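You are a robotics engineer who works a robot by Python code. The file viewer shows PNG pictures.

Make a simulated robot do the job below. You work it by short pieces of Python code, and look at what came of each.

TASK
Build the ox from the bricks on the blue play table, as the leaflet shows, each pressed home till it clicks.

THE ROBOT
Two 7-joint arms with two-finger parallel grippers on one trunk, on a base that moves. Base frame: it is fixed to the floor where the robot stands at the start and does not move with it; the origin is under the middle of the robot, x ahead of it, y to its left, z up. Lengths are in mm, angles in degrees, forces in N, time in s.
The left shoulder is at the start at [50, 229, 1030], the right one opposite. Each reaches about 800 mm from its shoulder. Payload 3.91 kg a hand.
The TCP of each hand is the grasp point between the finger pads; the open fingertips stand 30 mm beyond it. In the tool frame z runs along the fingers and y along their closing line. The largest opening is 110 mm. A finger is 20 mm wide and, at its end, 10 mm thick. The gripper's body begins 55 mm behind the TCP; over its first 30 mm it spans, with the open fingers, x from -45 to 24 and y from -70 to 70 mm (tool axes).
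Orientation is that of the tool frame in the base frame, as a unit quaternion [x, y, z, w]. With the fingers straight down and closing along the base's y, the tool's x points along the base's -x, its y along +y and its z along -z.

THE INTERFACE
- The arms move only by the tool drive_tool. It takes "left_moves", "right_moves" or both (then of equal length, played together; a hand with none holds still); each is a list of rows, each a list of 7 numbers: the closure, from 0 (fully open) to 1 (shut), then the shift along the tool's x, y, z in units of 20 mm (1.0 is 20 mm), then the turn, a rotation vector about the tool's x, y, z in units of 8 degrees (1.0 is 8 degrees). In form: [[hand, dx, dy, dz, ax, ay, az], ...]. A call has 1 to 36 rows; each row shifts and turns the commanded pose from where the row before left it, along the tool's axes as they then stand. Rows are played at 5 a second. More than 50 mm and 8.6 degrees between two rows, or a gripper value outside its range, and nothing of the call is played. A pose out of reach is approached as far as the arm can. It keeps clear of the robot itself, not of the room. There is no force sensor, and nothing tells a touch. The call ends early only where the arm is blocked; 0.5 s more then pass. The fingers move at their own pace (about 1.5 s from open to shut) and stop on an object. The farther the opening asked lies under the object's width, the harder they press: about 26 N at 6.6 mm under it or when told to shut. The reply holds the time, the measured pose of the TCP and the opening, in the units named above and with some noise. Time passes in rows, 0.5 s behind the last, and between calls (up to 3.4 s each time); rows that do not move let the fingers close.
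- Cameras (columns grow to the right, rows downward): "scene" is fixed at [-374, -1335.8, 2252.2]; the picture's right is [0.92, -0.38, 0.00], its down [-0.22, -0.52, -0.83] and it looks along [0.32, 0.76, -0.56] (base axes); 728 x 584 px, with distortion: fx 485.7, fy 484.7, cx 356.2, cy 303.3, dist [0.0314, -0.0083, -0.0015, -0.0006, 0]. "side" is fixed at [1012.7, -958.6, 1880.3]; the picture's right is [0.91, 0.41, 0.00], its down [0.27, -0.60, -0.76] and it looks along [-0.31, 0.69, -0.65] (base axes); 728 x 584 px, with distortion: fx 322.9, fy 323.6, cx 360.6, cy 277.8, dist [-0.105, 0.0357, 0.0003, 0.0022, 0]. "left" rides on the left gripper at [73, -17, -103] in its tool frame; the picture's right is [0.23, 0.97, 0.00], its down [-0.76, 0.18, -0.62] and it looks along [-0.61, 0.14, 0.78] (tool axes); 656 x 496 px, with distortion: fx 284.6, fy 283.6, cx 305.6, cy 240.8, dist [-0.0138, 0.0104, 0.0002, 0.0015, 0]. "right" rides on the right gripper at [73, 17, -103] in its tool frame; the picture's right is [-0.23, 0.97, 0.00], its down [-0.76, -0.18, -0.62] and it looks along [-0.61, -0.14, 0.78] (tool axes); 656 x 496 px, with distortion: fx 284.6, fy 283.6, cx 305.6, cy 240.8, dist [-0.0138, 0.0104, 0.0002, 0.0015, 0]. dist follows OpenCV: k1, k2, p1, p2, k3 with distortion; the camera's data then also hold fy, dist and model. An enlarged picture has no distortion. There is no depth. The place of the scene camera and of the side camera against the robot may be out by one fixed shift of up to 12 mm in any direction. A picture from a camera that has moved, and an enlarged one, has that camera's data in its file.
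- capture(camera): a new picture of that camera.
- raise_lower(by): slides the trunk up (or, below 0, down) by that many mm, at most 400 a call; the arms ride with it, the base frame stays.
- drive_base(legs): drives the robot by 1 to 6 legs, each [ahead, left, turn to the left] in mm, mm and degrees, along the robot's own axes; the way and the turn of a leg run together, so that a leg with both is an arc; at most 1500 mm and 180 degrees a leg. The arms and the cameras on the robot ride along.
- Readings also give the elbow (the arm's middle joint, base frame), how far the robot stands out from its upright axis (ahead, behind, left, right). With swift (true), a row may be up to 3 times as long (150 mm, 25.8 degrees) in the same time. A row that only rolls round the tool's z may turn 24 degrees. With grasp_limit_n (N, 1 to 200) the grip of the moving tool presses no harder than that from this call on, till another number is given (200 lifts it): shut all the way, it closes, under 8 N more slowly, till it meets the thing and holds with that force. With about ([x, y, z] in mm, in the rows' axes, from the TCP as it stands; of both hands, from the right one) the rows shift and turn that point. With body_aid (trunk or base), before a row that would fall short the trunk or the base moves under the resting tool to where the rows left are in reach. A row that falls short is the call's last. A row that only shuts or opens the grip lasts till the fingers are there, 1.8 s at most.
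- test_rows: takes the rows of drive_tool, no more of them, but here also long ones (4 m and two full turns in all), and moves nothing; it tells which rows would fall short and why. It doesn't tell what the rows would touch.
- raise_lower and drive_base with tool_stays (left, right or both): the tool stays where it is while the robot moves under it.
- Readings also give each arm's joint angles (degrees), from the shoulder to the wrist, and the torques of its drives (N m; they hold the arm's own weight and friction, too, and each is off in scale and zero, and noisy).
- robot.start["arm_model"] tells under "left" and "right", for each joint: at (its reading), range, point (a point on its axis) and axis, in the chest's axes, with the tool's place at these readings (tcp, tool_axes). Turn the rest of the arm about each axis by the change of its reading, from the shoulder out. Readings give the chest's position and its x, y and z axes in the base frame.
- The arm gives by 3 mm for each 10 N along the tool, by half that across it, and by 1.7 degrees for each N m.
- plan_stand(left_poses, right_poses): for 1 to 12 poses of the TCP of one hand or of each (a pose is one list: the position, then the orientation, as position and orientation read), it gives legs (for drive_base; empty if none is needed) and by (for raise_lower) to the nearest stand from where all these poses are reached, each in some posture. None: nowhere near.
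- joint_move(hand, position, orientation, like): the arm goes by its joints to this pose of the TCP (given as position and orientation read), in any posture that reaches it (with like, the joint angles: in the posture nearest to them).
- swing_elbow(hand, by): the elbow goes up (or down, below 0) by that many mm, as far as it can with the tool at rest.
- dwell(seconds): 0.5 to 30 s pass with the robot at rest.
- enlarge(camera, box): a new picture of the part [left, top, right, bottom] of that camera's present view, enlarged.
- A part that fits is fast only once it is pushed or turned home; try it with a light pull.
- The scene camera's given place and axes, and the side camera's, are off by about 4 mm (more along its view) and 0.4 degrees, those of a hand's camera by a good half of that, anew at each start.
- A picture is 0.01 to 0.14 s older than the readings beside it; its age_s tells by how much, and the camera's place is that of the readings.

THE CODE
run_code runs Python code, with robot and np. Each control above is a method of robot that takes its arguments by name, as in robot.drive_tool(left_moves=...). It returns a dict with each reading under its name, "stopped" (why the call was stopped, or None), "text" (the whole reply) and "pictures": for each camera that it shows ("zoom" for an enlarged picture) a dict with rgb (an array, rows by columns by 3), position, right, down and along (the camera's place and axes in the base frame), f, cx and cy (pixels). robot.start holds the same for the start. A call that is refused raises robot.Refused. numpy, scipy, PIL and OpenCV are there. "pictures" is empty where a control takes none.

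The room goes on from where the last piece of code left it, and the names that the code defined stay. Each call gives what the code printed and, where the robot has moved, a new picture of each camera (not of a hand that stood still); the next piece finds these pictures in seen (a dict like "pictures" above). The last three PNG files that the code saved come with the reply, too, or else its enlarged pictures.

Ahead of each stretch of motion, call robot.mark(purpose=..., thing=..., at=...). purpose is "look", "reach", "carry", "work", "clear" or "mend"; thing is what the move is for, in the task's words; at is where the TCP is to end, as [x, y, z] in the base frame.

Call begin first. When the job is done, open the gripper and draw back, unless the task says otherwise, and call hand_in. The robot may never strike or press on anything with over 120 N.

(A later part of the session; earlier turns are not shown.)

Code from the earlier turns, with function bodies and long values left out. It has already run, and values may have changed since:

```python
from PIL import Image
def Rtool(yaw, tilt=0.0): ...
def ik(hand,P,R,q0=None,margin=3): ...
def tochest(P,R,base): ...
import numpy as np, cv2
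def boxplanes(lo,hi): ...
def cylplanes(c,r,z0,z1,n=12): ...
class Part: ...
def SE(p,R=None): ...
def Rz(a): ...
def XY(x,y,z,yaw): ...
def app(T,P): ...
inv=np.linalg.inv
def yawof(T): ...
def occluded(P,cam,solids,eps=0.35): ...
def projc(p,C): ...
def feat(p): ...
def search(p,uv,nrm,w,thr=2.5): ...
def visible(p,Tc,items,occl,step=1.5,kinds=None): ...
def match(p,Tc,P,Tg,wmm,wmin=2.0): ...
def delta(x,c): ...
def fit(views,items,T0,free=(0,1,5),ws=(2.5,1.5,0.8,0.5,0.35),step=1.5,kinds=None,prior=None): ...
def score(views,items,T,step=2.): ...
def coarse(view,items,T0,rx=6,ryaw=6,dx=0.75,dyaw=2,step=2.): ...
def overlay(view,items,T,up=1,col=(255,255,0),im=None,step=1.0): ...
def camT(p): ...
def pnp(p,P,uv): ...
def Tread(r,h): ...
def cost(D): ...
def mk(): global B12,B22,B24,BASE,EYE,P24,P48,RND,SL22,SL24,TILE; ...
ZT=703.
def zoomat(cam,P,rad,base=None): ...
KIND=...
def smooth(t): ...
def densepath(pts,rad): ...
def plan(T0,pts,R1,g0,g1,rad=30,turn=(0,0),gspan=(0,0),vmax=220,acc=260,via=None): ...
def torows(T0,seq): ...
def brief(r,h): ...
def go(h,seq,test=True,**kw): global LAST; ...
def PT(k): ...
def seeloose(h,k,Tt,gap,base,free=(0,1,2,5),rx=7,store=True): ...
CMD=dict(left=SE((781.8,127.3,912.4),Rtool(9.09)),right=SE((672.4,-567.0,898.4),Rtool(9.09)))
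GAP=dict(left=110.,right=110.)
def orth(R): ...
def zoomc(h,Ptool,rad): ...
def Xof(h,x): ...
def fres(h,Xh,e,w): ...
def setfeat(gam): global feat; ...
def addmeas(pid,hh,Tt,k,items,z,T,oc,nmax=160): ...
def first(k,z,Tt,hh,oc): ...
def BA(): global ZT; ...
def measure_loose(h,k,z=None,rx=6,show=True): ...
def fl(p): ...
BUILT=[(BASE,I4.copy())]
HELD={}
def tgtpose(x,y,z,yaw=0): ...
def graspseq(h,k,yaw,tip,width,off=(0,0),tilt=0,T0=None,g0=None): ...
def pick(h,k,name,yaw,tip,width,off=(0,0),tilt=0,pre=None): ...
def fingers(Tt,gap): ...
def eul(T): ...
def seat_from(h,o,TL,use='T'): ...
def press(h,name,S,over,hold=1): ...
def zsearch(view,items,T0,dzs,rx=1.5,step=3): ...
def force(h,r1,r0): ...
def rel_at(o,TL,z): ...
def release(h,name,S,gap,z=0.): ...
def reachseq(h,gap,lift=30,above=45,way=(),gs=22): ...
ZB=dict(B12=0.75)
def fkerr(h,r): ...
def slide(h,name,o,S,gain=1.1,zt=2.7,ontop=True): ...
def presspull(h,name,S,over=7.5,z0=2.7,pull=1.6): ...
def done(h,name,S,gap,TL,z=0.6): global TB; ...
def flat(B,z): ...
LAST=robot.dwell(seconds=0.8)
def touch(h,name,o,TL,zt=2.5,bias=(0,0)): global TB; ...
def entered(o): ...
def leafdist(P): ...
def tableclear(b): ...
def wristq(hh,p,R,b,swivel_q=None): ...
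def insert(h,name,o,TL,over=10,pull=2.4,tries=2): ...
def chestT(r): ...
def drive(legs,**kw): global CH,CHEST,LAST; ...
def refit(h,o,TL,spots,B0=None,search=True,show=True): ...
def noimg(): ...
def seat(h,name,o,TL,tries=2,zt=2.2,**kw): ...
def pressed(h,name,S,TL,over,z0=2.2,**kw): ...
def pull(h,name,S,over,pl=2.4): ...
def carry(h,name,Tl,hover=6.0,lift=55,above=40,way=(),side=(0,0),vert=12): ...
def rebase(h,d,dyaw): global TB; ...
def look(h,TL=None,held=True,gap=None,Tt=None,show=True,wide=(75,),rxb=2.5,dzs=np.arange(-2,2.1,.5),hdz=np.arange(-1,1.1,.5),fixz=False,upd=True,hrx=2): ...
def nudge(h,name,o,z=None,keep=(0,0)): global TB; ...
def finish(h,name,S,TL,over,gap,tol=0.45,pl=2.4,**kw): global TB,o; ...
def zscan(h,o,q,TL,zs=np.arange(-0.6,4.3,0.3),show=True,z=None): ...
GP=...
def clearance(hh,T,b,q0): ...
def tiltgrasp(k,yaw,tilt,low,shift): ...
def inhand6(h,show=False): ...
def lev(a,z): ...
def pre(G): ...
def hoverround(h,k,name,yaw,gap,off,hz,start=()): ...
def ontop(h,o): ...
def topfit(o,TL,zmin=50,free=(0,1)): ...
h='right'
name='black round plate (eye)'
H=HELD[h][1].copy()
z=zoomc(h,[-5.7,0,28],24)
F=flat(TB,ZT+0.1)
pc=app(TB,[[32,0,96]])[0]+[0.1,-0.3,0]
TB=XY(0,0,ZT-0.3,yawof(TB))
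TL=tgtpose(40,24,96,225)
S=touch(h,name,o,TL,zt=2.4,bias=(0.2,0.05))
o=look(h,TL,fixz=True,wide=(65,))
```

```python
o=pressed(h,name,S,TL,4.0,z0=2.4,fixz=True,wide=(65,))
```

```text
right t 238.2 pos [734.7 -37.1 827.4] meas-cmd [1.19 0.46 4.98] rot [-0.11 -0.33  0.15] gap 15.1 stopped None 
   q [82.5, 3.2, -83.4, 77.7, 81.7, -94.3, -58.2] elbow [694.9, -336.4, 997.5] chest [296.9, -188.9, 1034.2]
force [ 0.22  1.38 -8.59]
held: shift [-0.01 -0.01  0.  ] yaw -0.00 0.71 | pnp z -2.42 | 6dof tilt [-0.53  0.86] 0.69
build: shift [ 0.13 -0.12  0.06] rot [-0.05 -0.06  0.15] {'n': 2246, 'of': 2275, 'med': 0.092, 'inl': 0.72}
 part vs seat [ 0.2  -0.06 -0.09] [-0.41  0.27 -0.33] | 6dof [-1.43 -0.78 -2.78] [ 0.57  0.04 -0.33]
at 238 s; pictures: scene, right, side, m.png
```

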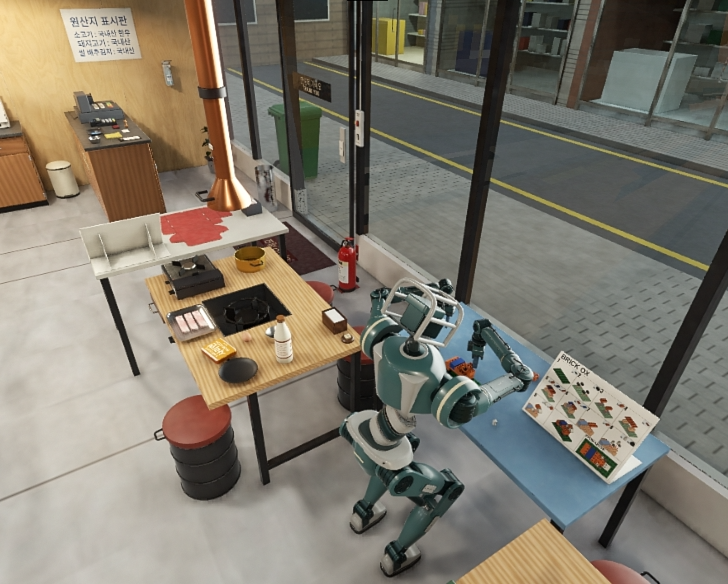

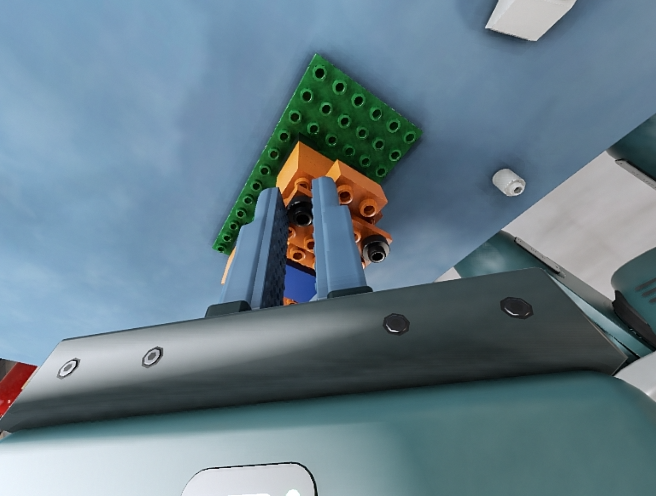

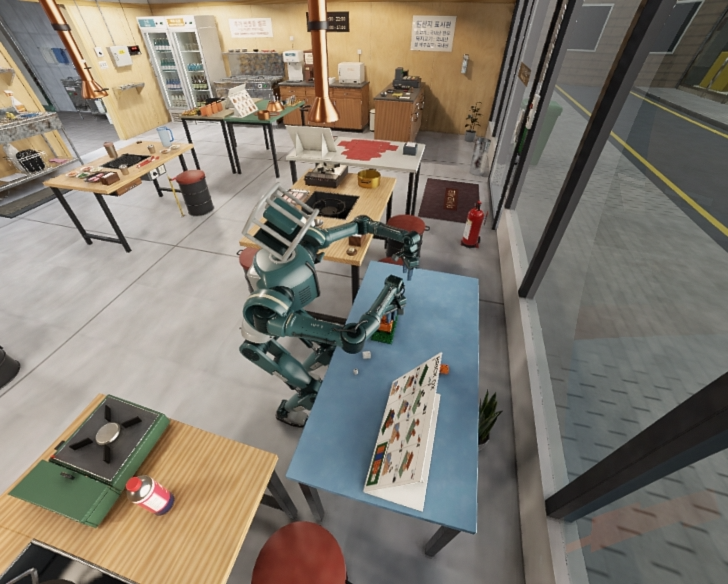

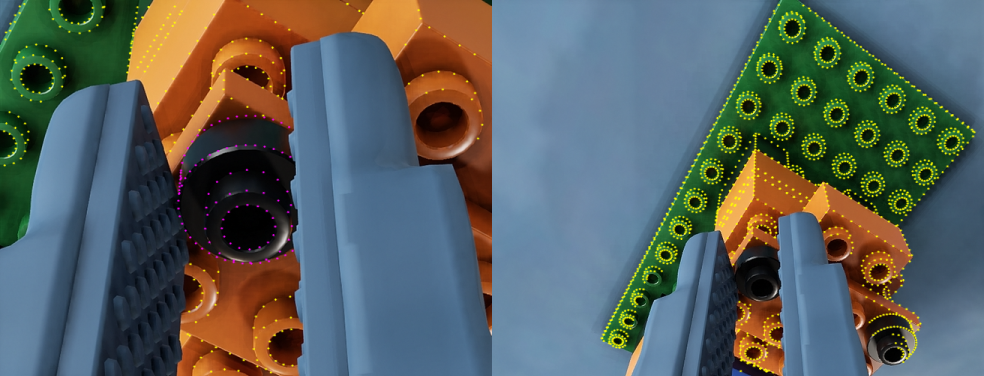

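```python
Bp=o['B'].copy()
pull(h,name,S,4.0,pl=2.9)
o=look(h,TL,fixz=True,wide=(65,),dzs=np.arange(-2,3.6,.5),show=False)
```

```text
right t 239.0 pos [734.6 -37.8 829.8] meas-cmd [ 1.09 -0.24  0.48] rot [-0.07 -0.22  0.15] gap 15.1 stopped None 
   q [82.8, 3.2, -83.2, 77.8, 81.9, -94.7, -58.0] elbow [697.1, -334.9, 995.0] chest [297.4, -188.7, 1033.9]
held: shift [ 0.   -0.01  0.  ] yaw -0.00 0.72 | pnp z -0.96 | 6dof tilt [0.06 1.18] 0.87
build: shift [1.2  0.2  2.41] rot [ 0.09 -0.67  0.12] {'n': 2244, 'of': 2267, 'med': 0.087, 'inl': 0.75}
 part vs seat [ 0.15 -0.09 -0.02] [-0.55  0.88 -0.3 ] | 6dof [ 0.13 -0.07 -0.33] [ 0.24  0.01 -0.3 ]
at 239 s; pictures: scene, side, m.png
```

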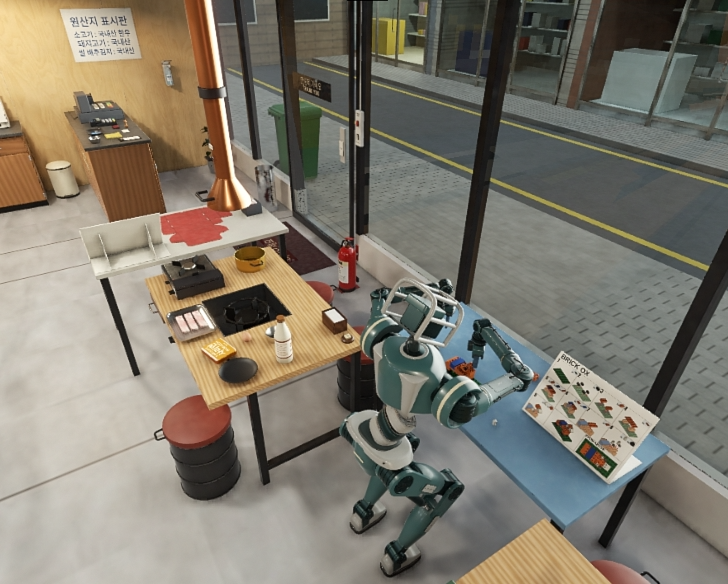

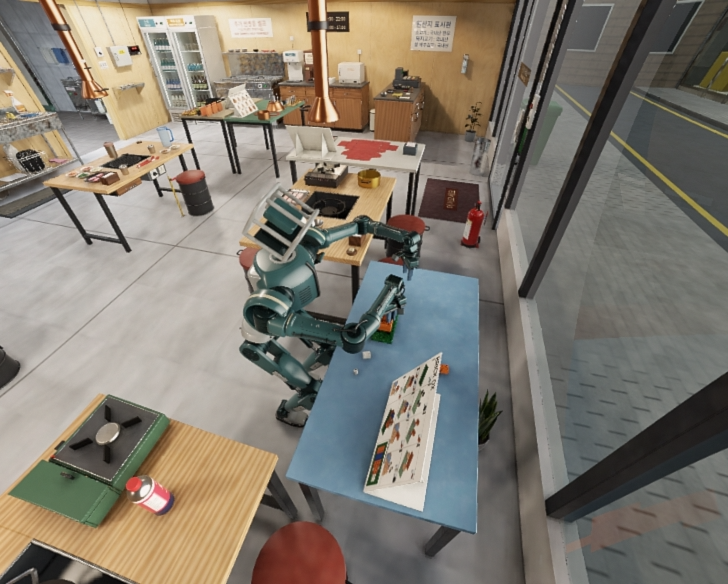

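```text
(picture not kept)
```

```python
TB=flat(Bp,ZT-0.3); print(TB[:3,3],yawof(TB)); YB=yawof(TB)
done(h,name,S,23,TL,z=0.0)
name='white round brick (horn)'
v=hoverround(h,'w2',name,YB+180,28,(0,0),29,start=[CMD[h][:3,3]+[0,0,55]])
```

```text
[699.38   1.03 698.87] -80.40925727460467
right t 239.6 pos [736.1 -38.4 826.8] meas-cmd [ 2.59 -0.84  0.38] rot [-0.07 -0.22  0.15] gap 23.0 stopped None 
   q [82.6, 3.2, -83.3, 77.8, 81.7, -94.5, -58.1] elbow [694.1, -336.0, 999.6] chest [297.4, -188.7, 1034.1]
right t 242.6 pos [ 680.5 -284.8  758.6] meas-cmd [ 1.88 -0.2   0.43] rot [ 0.03 -0.32  0.1 ] gap 27.9 stopped None 
   q [70.2, 50.7, -84.9, 124.5, 74.0, -88.4, -14.0] elbow [641.2, -583.1, 962.3] chest [297.4, -189.3, 1031.2]
w2 [ 677.86 -284.86  699.17] 99.59 {'n': 163, 'of': 163, 'med': 0.032, 'inl': 0.95} moved [-0.76 -0.26] | free z [ 677.86 -284.77  698.98] {'n': 163, 'of': 163, 'med': 0.028, 'inl': 0.96}
at 243 s; pictures: scene, right, side, m.png
```

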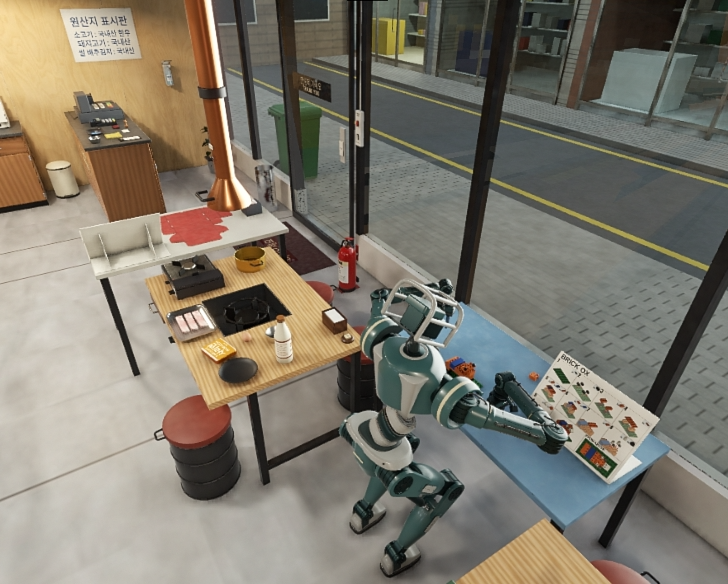

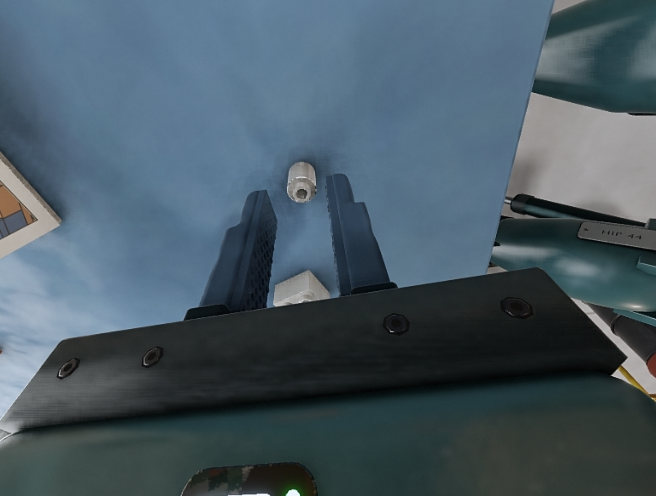

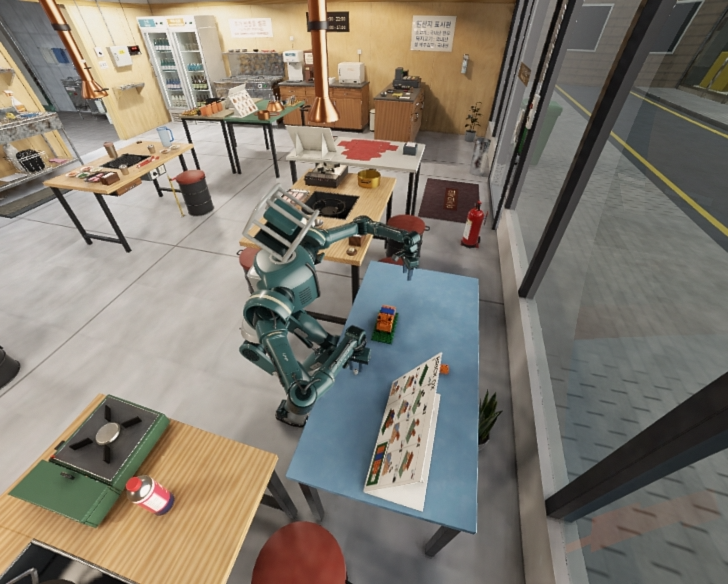

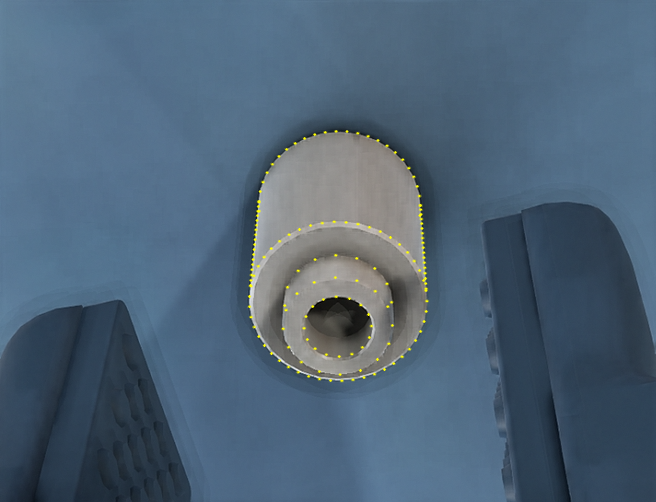

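```python
r=pick(h,'w2',name,YB+180,8.0,15.6)
H=HELD[h][1].copy(); H[2,3]-=0.6; HELD[h]=('w2',H)
TL=tgtpose(24,24,96,180)
carry(h,name,TL,hover=8.0,lift=125,above=38,side=(-1.2,0))
o=look(h,TL,wide=(65,))
```

```text
right t 244.2 pos [ 680.5 -284.   736.1] meas-cmd [ 2.64  0.86 -1.07] rot [-0.13 -0.34  0.1 ] gap 14.3 stopped None 
   q [67.8, 50.3, -86.3, 123.2, 71.0, -86.2, -14.4] elbow [638.9, -579.6, 949.2] chest [297.4, -189.3, 1031.2]
right t 247.7 pos [729.2 -16.7 840.5] meas-cmd [2.36 0.76 0.23] rot [-0.13 -0.34  0.1 ] gap 14.3 stopped None 
   q [83.8, -0.6, -82.3, 74.6, 82.1, -95.6, -13.0] elbow [689.4, -318.1, 1001.2] chest [296.9, -189.5, 1033.9]
held: shift [-0.08 -0.2  -0.27] yaw 0.00 0.86 | pnp z -0.47 | 6dof tilt [-0.04  0.54] 0.8
build: shift [1.11 0.02 0.86] rot [ 0.18 -0.33 -0.05] {'n': 1774, 'of': 1785, 'med': 0.088, 'inl': 0.73}
 part vs seat [-1.66  0.52  6.67] [-0.18  0.33  0.05] | 6dof [-2.02  0.68  5.87] [-0.14 -0.21  0.05]
at 248 s; pictures: scene, right, side, m.png
```

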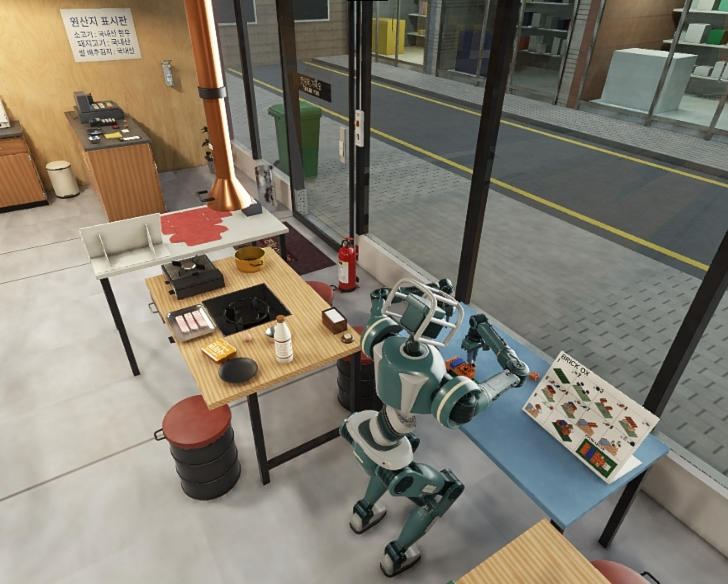

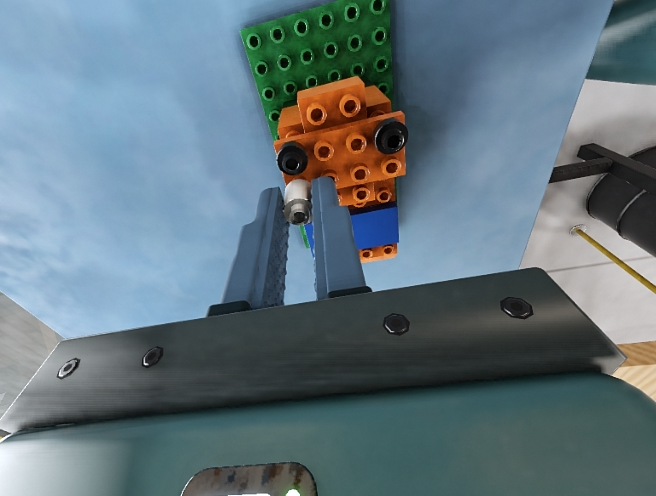

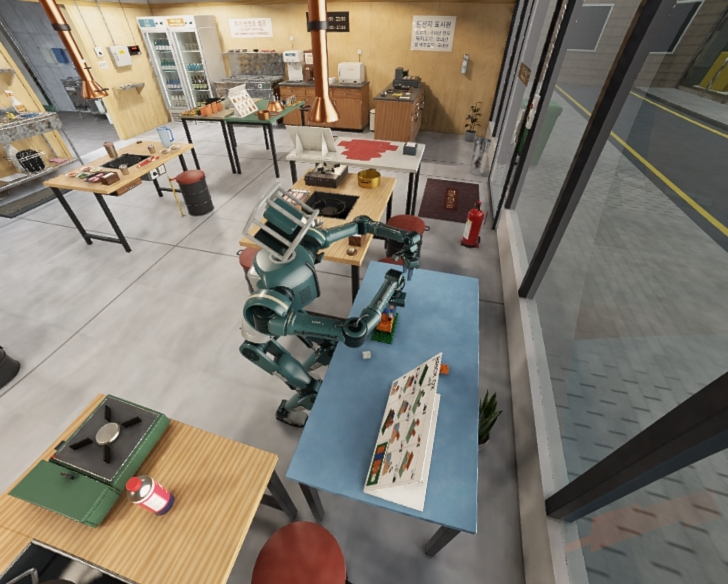

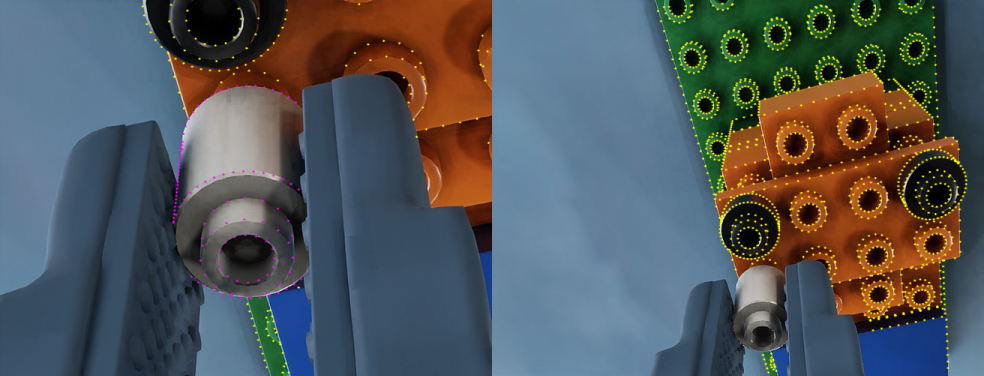

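```python
r0=LAST
S=touch(h,name,o,TL,zt=2.2,bias=(-0.1,0))
o=look(h,TL,fixz=True,wide=(65,))
```

```text
right t 249.0 pos [729.1 -18.8 838.7] meas-cmd [2.52 0.27 2.9 ] rot [ 0.03 -0.32  0.1 ] gap 14.3 stopped None 
   q [83.6, -0.2, -82.3, 75.0, 81.9, -95.5, -13.0] elbow [692.5, -319.1, 1002.1] chest [296.5, -189.7, 1034.0]
held: shift [-0.  0.  0.] yaw 0.00 0.87 | pnp z -0.19 | 6dof tilt [-0.12  0.87] 0.79
build: shift [-0.66 -0.86 -3.4 ] rot [-0.11 -0.02  0.01] {'n': 1814, 'of': 1822, 'med': 0.093, 'inl': 0.72}
 part vs seat [0.57 0.64 5.63] [-0.07  0.35  0.03] | 6dof [0.07 0.86 4.5 ] [ 0.05 -0.51  0.03]
at 249 s; pictures: scene, side, m.png
```

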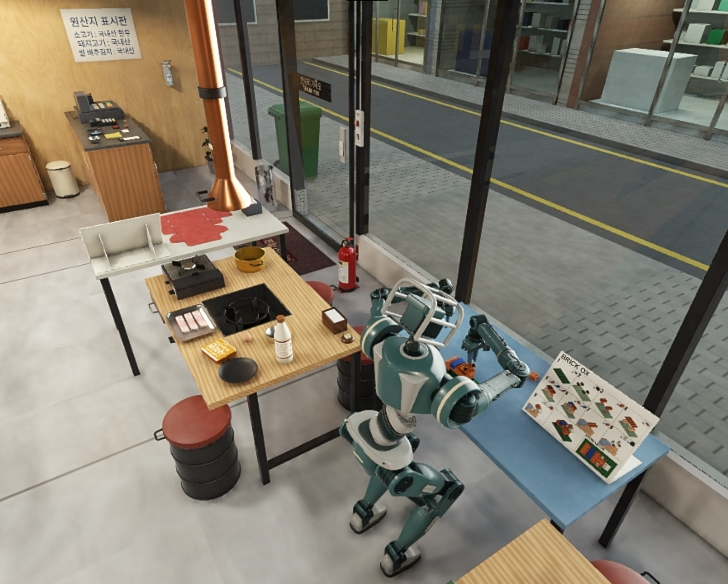

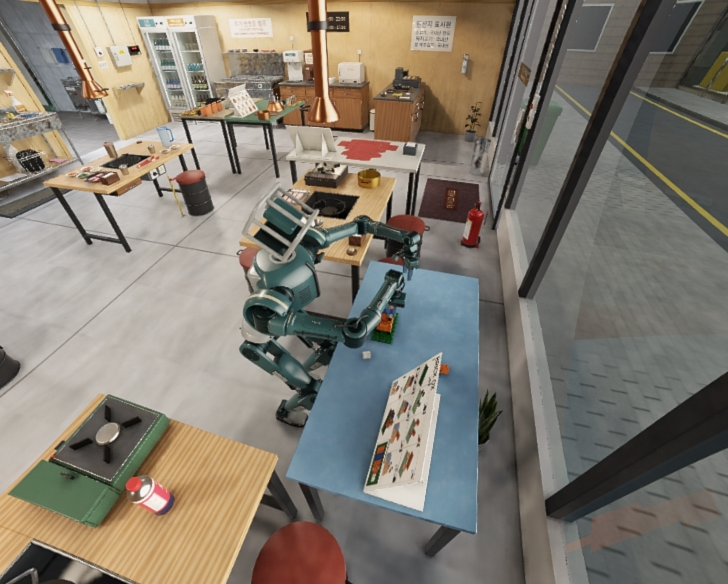

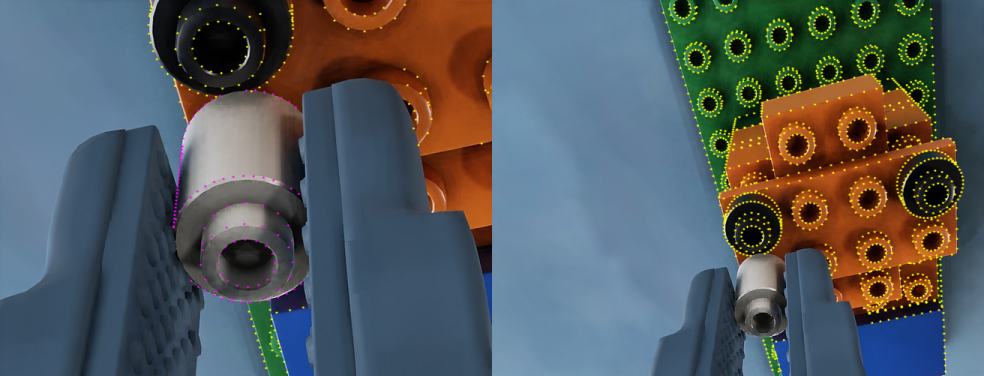

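```python
def setdepth(h,o,TL,ztrue):
    q=PT(HELD[h][0]); T=o['T'].copy(); c=o['v1'][1][:3,3]; dz=ztrue-o['E'][2,3]
    T[:3,3]+=(c-T[:3,3]-[0,0,q.h/2])*dz/(c[2]-T[2,3]-q.h/2); HELD[h]=(HELD[h][0],inv(o['Tt'])@T)
    o['T']=T; o['E']=inv(o['B']@SE(TL[:3,3]))@T@inv(SE((0,0,0),TL[:3,:3])); print('E',o['E'][:3,3],'depth',HELD[h][1][2,3])
setdepth(h,o,TL,6.3)
S=SE(Rz(YB)@np.array([-1.05,-0.55,0])+[0,0,-0.67])@S
robot.mark(purpose='carry',thing=name,at=fl(S[:3,3]+[0,0,4.7]))
go(h,[(SE((0,0,z))@S,GAP[h]) for z in (6.2,6.2,5.2,4.6,4.6)],test=False)
o=look(h,TL,fixz=True,wide=(65,))
```

```text
E [0.96 0.53 6.3 ] depth 36.998158437269694
right t 250.1 pos [729.1 -19.1 838.9] meas-cmd [ 3.23 -0.97  1.37] rot [-0.13 -0.34  0.1 ] gap 14.3 stopped None 
   q [83.6, -0.3, -82.3, 75.1, 81.9, -95.6, -12.8] elbow [692.5, -319.1, 1002.1] chest [296.8, -189.5, 1033.9]
held: shift [0.01 0.03 0.  ] yaw 0.00 0.85 | pnp z -0.77 | 6dof tilt [-0.13  0.76] 0.77
build: shift [-1.2  -0.37 -1.67] rot [-0.05  0.    0.  ] {'n': 1792, 'of': 1805, 'med': 0.091, 'inl': 0.73}
 part vs seat [ 0.41 -0.41  6.29] [-0.13  0.33  0.04] | 6dof [-0.37 -0.09  4.7 ] [-0.01 -0.42  0.04]
at 250 s; pictures: scene, side, m.png
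```

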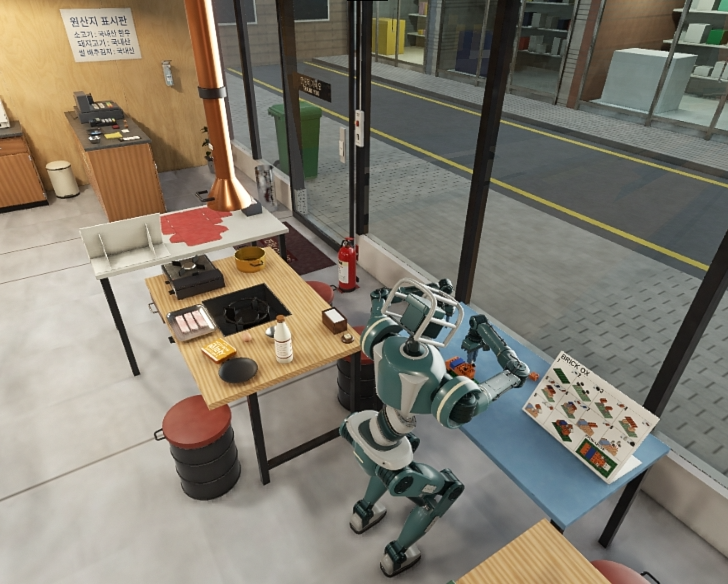

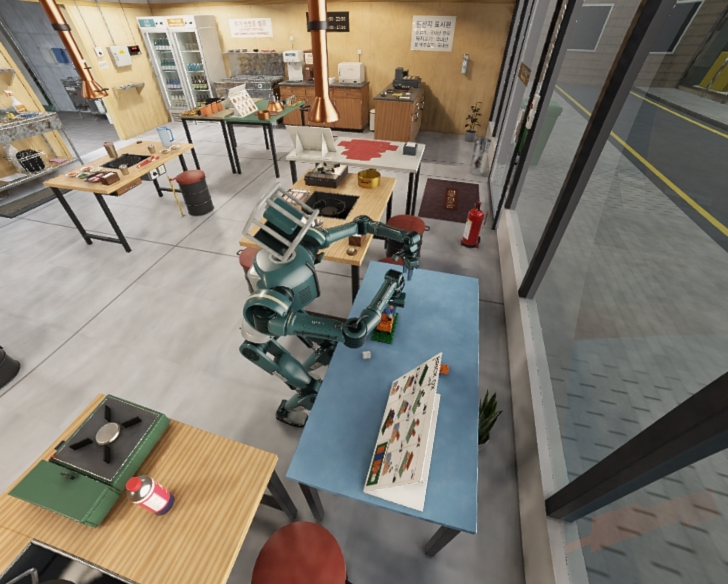

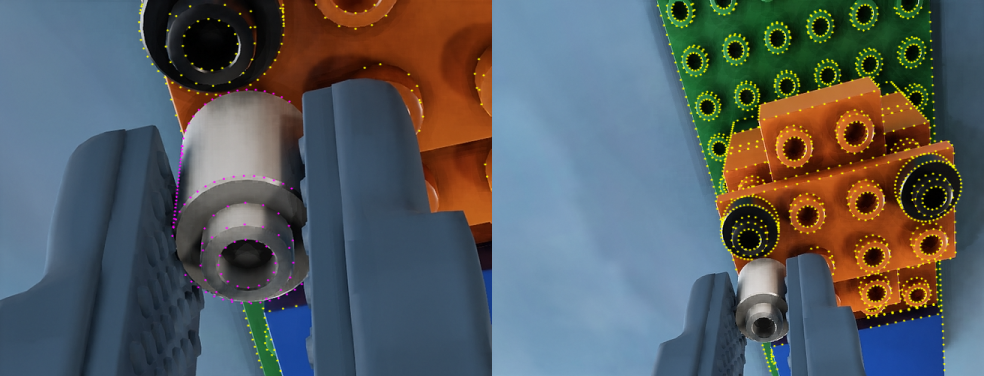

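```python
S=SE(Rz(YB)@np.array([-0.65,0.3,0]))@S
robot.mark(purpose='carry',thing=name,at=fl(S[:3,3]+[0,0,2.8]))
go(h,[(SE((0,0,z))@S,GAP[h]) for z in (5.0,4.8,4.0,3.2,2.8,2.8)],test=False)
o=look(h,TL,fixz=True,wide=(65,))
```

```text
right t 251.4 pos [728.9 -18.  836.7] meas-cmd [ 2.85 -0.56  0.97] rot [-0.13 -0.34  0.1 ] gap 14.3 stopped None 
   q [83.4, -0.5, -82.4, 74.8, 81.7, -95.3, -13.0] elbow [692.0, -316.2, 999.0] chest [296.9, -189.5, 1033.9]
held: shift [-0. -0.  0.] yaw 0.00 0.83 | pnp z -0.81 | 6dof tilt [-0.05  0.84] 0.75
build: shift [-1.2  -0.46 -0.89] rot [-0.01 -0.01  0.09] {'n': 1810, 'of': 1824, 'med': 0.093, 'inl': 0.72}
 part vs seat [-0.19 -0.    3.69] [-0.17  0.34 -0.04] | 6dof [-1.02  0.33  1.99] [-0.12 -0.5  -0.04]
at 251 s; pictures: scene, side, m.png
```

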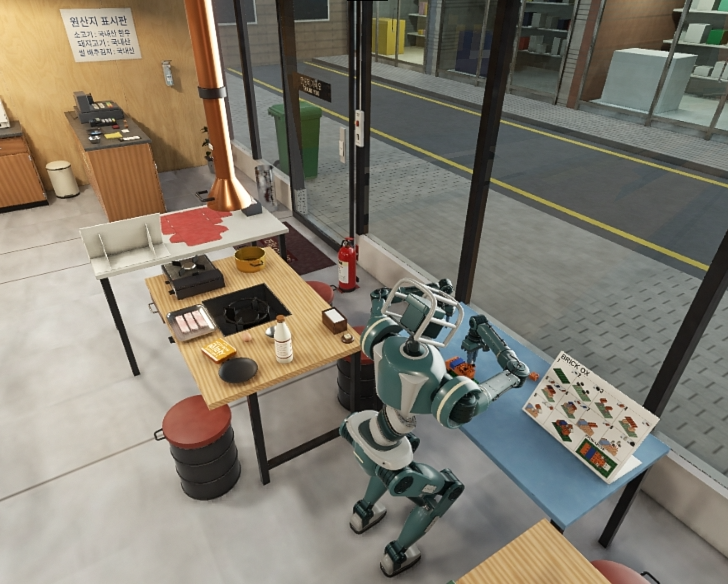

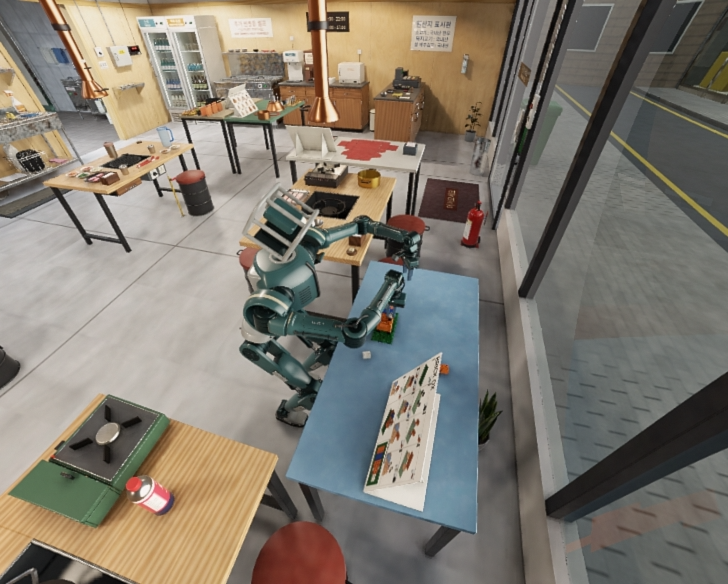

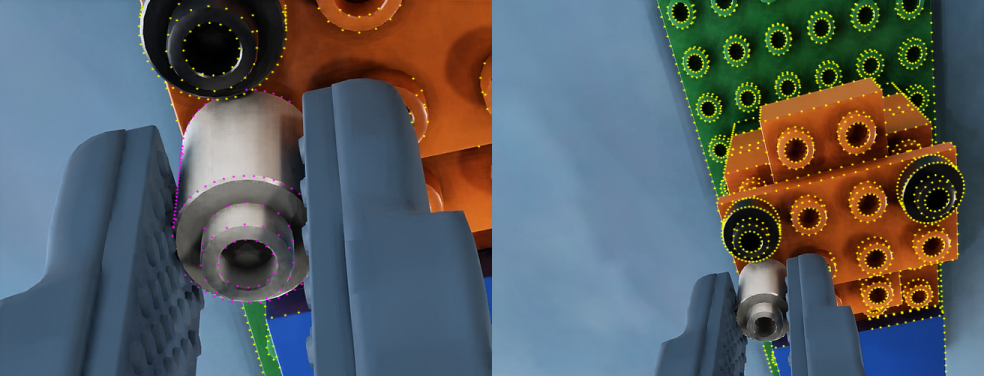

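```python
TB=o['B']; o=pressed(h,name,S,TL,4.0,z0=2.8,fixz=True,wide=(65,))
```

```text
right t 252.3 pos [728.7 -17.9 832.1] meas-cmd [ 2.65 -0.46  3.17] rot [-0.13 -0.34  0.1 ] gap 14.3 stopped None 
   q [83.5, -0.4, -83.5, 74.7, 82.1, -94.3, -13.0] elbow [692.5, -315.7, 1000.0] chest [297.6, -189.0, 1033.5]
force [-0.09  1.9  -6.23]
held: shift [-0.03  0.02  0.  ] yaw 0.00 0.83 | pnp z -0.57 | 6dof tilt [-0.1   0.88] 0.75
build: shift [ 0.03 -0.11  0.89] rot [-0.06 -0.04  0.02] {'n': 1829, 'of': 1841, 'med': 0.099, 'inl': 0.71}
 part vs seat [-0.13 -0.03  0.01] [-0.1   0.38 -0.06] | 6dof [-0.9  0.3 -1.6] [-0.01 -0.5  -0.06]
at 252 s; pictures: scene, right, side, m.png
```

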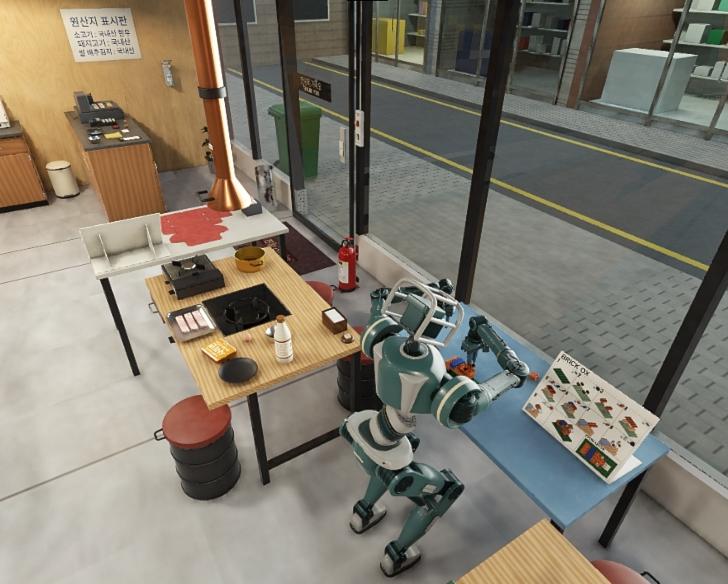

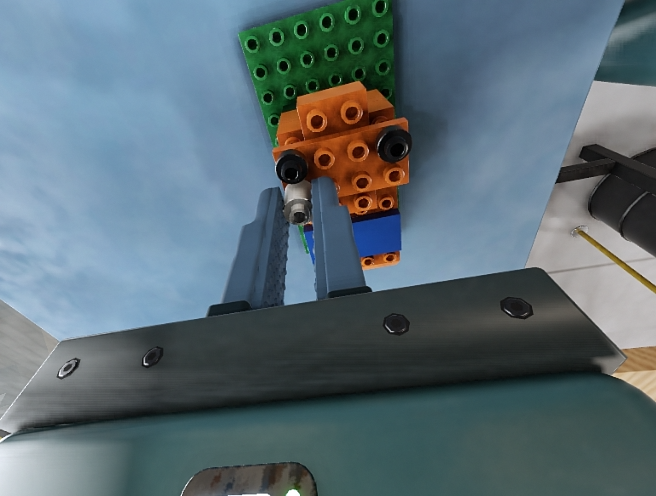

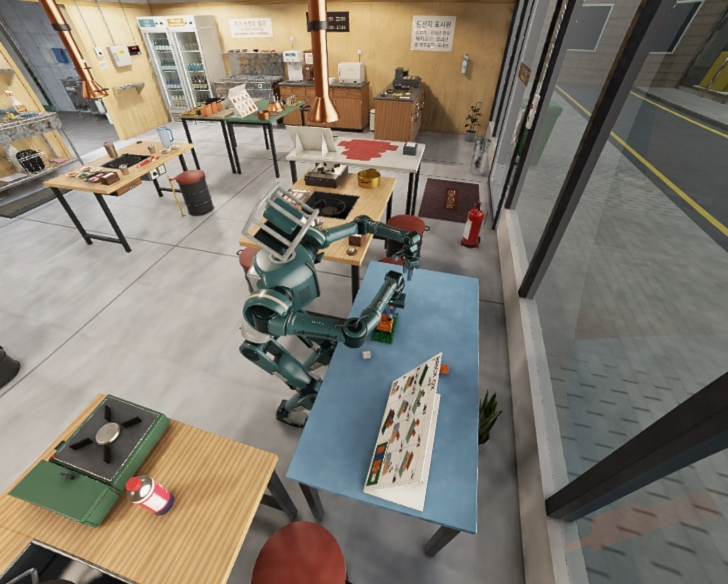

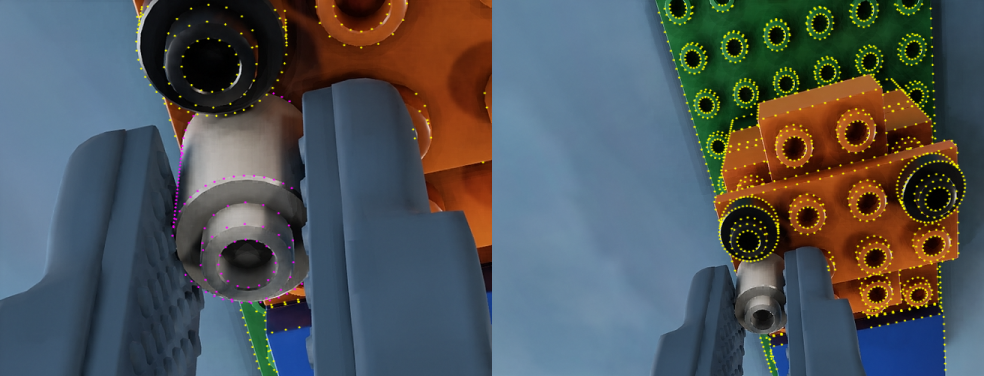

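```python
Bp=o['B'].copy(); TB=Bp
pull(h,name,S,4.0,pl=2.6)
o=look(h,TL,fixz=True,wide=(65,),dzs=np.arange(-2,3.6,.5),show=False)
```

```text
right t 253.1 pos [728.5 -17.  834.7] meas-cmd [ 2.45  0.44 -0.83] rot [-0.13 -0.34  0.1 ] gap 14.3 stopped None 
   q [83.7, -0.4, -83.2, 74.8, 82.3, -94.6, -12.9] elbow [691.7, -317.2, 1000.7] chest [298.0, -188.8, 1033.4]
held: shift [-0. -0.  0.] yaw 0.00 0.84 | pnp z -0.68 | 6dof tilt [-0.14  1.79] 0.74
build: shift [1.07 0.73 2.06] rot [ 0.43 -0.61  0.01] {'n': 1819, 'of': 1831, 'med': 0.093, 'inl': 0.72}
 part vs seat [-0.15 -0.04  0.12] [-0.54  0.99 -0.07] | 6dof [-1.33  0.43 -2.37] [-0.4  -0.8  -0.06]
at 253 s; pictures: scene, side, m.png
```

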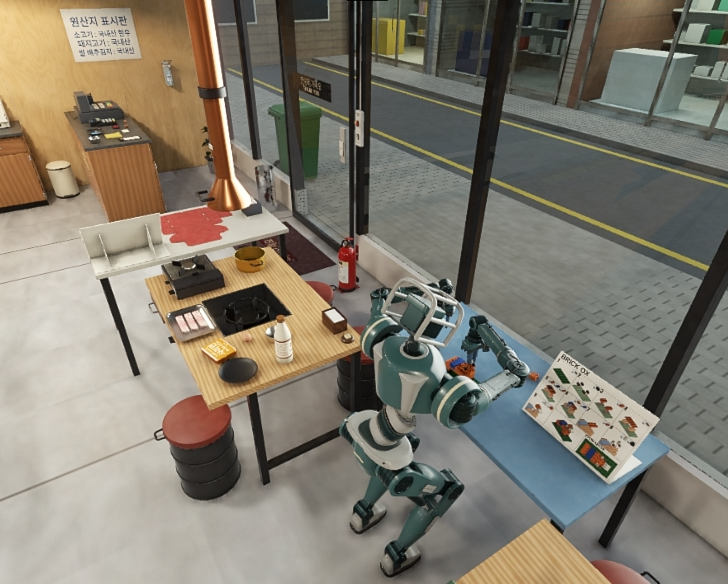

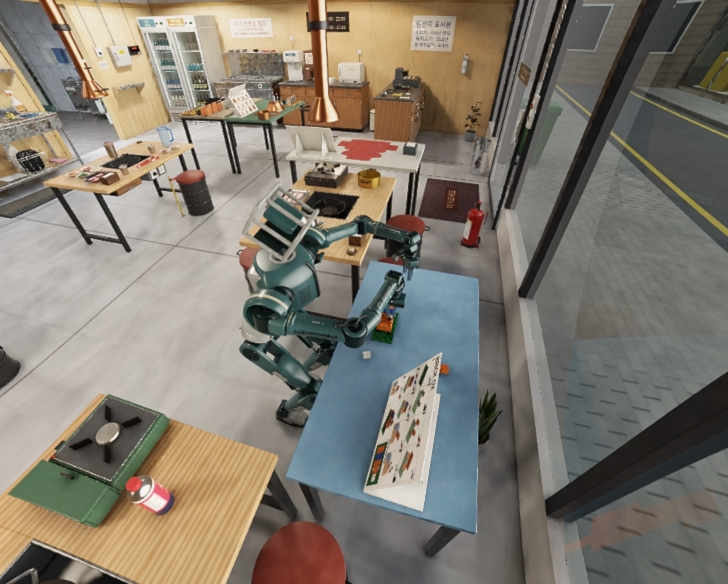

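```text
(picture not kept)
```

```python
def bclear(T,B=None):
    B=TB if B is None else B
    P=app(inv(B)@T,GP); m=1e9
    for p_,t in BUILT:
        Q=app(inv(t),P); d=np.maximum(np.abs(Q-[0,0,(p_.h+4.2)/2])-[p_.nx*8,p_.ny*8,(p_.h+4.2)/2],0); m=min(m,np.linalg.norm(d,axis=1).min())
    return m
print(GP.min(0),GP.max(0),len(GP))
p=np.array([581.9,-122.4,ZT+29+30]); T0=SE((0,0,0))@S
seq=plan(T0,[T0[:3,3]+[0,0,55],p+[0,0,50],p],Rtool(YB+180,0),23,28,rad=[(22,70),(80,36)],turn=(26,14),gspan=(24,20))
print([(np.round(T[:3,3]).tolist(),round(bclear(T))) for T,g in seq]); print(bclear(SE(p-[0,0,22],Rtool(YB+180,0))))
```

```text
[ -50.  -78. -120.] [ 40.  78. -55.] 162
[([726.0, -17.0, 840.0], 88), ([726.0, -17.0, 858.0], 106), ([714.0, -26.0, 875.0], 124), ([684.0, -48.0, 865.0], 113), ([652.0, -71.0, 847.0], 96), ([621.0, -94.0, 829.0], 77), ([596.0, -112.0, 806.0], 55), ([583.0, -121.0, 783.0], 40), ([582.0, -122.0, 765.0], 29), ([582.0, -122.0, 758.0], 27)]
26.17050210635244
at 253 s; pictures: none, as the robot has not moved
```

```python
TB=flat(Bp,ZT+0.3); print(TB[:3,3],yawof(TB)); YB=yawof(TB)
done(h,name,S,23,TL,z=0.3)
v=hoverround(h,'w1',name,YB+180,28,(0,0),29,start=[CMD[h][:3,3]+[0,0,55]])
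```

```text
[698.82   1.   699.47] -80.35082921152866
right t 253.8 pos [728.8 -17.6 832.7] meas-cmd [ 2.75 -0.16 -0.53] rot [-0.13 -0.34  0.1 ] gap 22.4 stopped None 
   q [83.5, -0.4, -83.4, 74.8, 82.0, -94.4, -12.9] elbow [691.4, -316.1, 1004.0] chest [298.0, -188.8, 1033.5]
right t 256.5 pos [ 584.5 -122.3  757.5] meas-cmd [ 2.63  0.11 -0.67] rot [-0.07 -0.09  0.16] gap 27.5 stopped None 
   q [73.1, 15.6, -91.9, 118.2, 72.6, -91.9, 15.3] elbow [692.7, -405.6, 943.9] chest [297.7, -189.2, 1033.0]
w1 [ 580.69 -122.12  699.17] 99.65 {'n': 163, 'of': 163, 'med': 0.039, 'inl': 0.91} moved [-1.18  0.29] | free z [ 580.7  -121.98  698.86] {'n': 163, 'of': 163, 'med': 0.036, 'inl': 0.96}
at 257 s; pictures: scene, right, side, m.png
```

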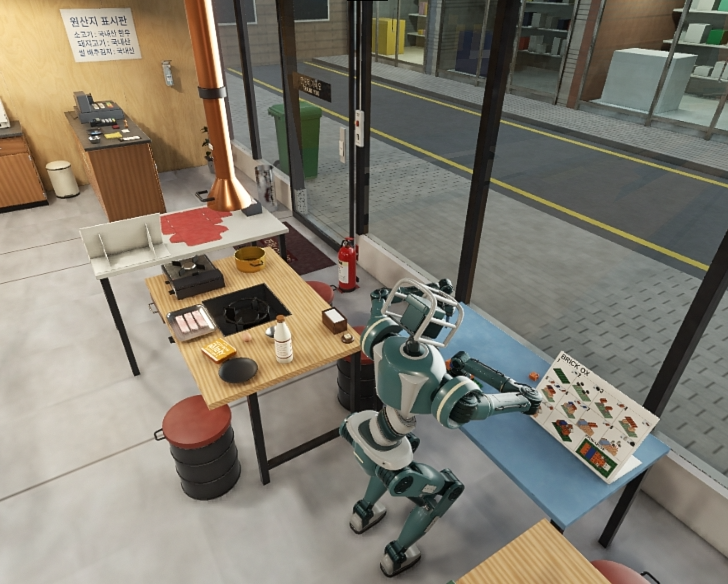

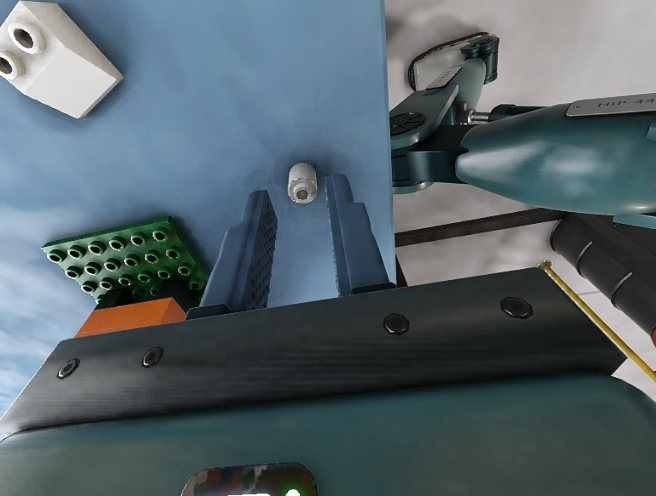

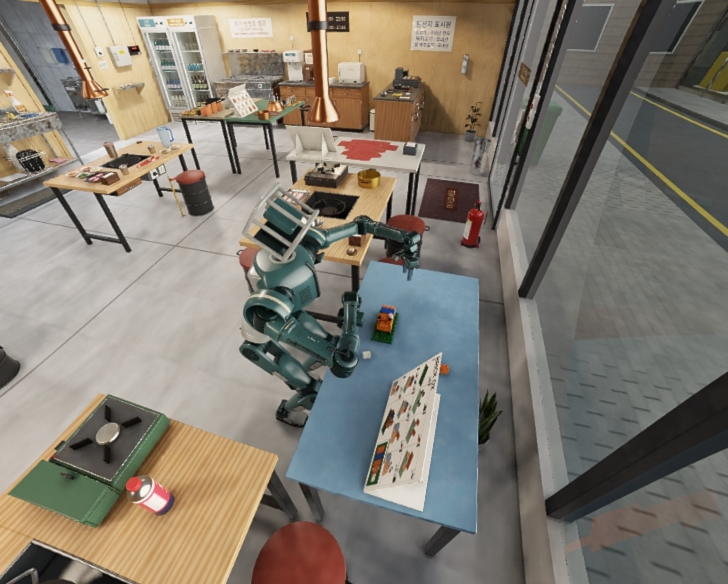

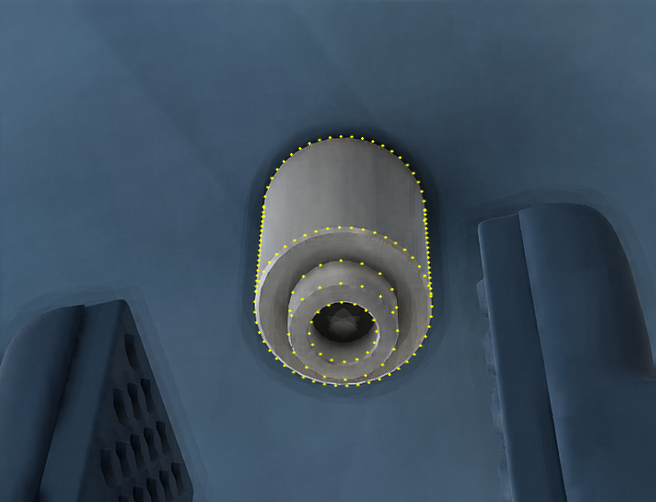

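```python
ZB[KIND['w1']]=0.8
r=pick(h,'w1',name,YB+180,8.0,15.6)
dz=r['right_position'][2]-CMD[h][2,3]
H=HELD[h][1].copy(); H[2,3]+=dz; HELD[h]=('w1',H); print(H[:3,3])
TL=tgtpose(24,-24,96,180)
carry(h,name,TL,hover=5.6,lift=135,above=38,side=(-2.0,0))
o=look(h,TL,wide=(65,))
```

```text
right t 258.2 pos [ 582.3 -121.8  737.1] meas-cmd [ 1.61  0.32 -0.07] rot [-0.07 -0.09  0.16] gap 14.6 stopped None 
   q [71.0, 15.4, -94.1, 116.9, 69.5, -90.1, 14.8] elbow [690.9, -407.1, 931.2] chest [297.7, -189.2, 1033.0]
[ 0.    0.   37.93]
right t 261.1 pos [680.6 -25.1 839.2] meas-cmd [ 1.75 -0.39  0.2 ] rot [-0.07 -0.09  0.16] gap 14.6 stopped None 
   q [83.4, 1.1, -82.8, 86.0, 82.9, -96.5, -3.2] elbow [695.8, -325.0, 996.9] chest [297.6, -189.3, 1030.9]
held: shift [-0.53 -0.1   0.47] yaw -0.00 0.9 | pnp z -0.33 | 6dof tilt [-0.08  0.28] 0.81
build: shift [-0.09  0.23  0.31] rot [ 0.02 -0.11  0.28] {'n': 2252, 'of': 2274, 'med': 0.093, 'inl': 0.7}
 part vs seat [-1.31 -0.22  5.73] [-0.02  0.11 -0.28] | 6dof [-1.9   0.03  4.66] [ 0.07 -0.17 -0.28]
at 261 s; pictures: scene, right, side, m.png
```

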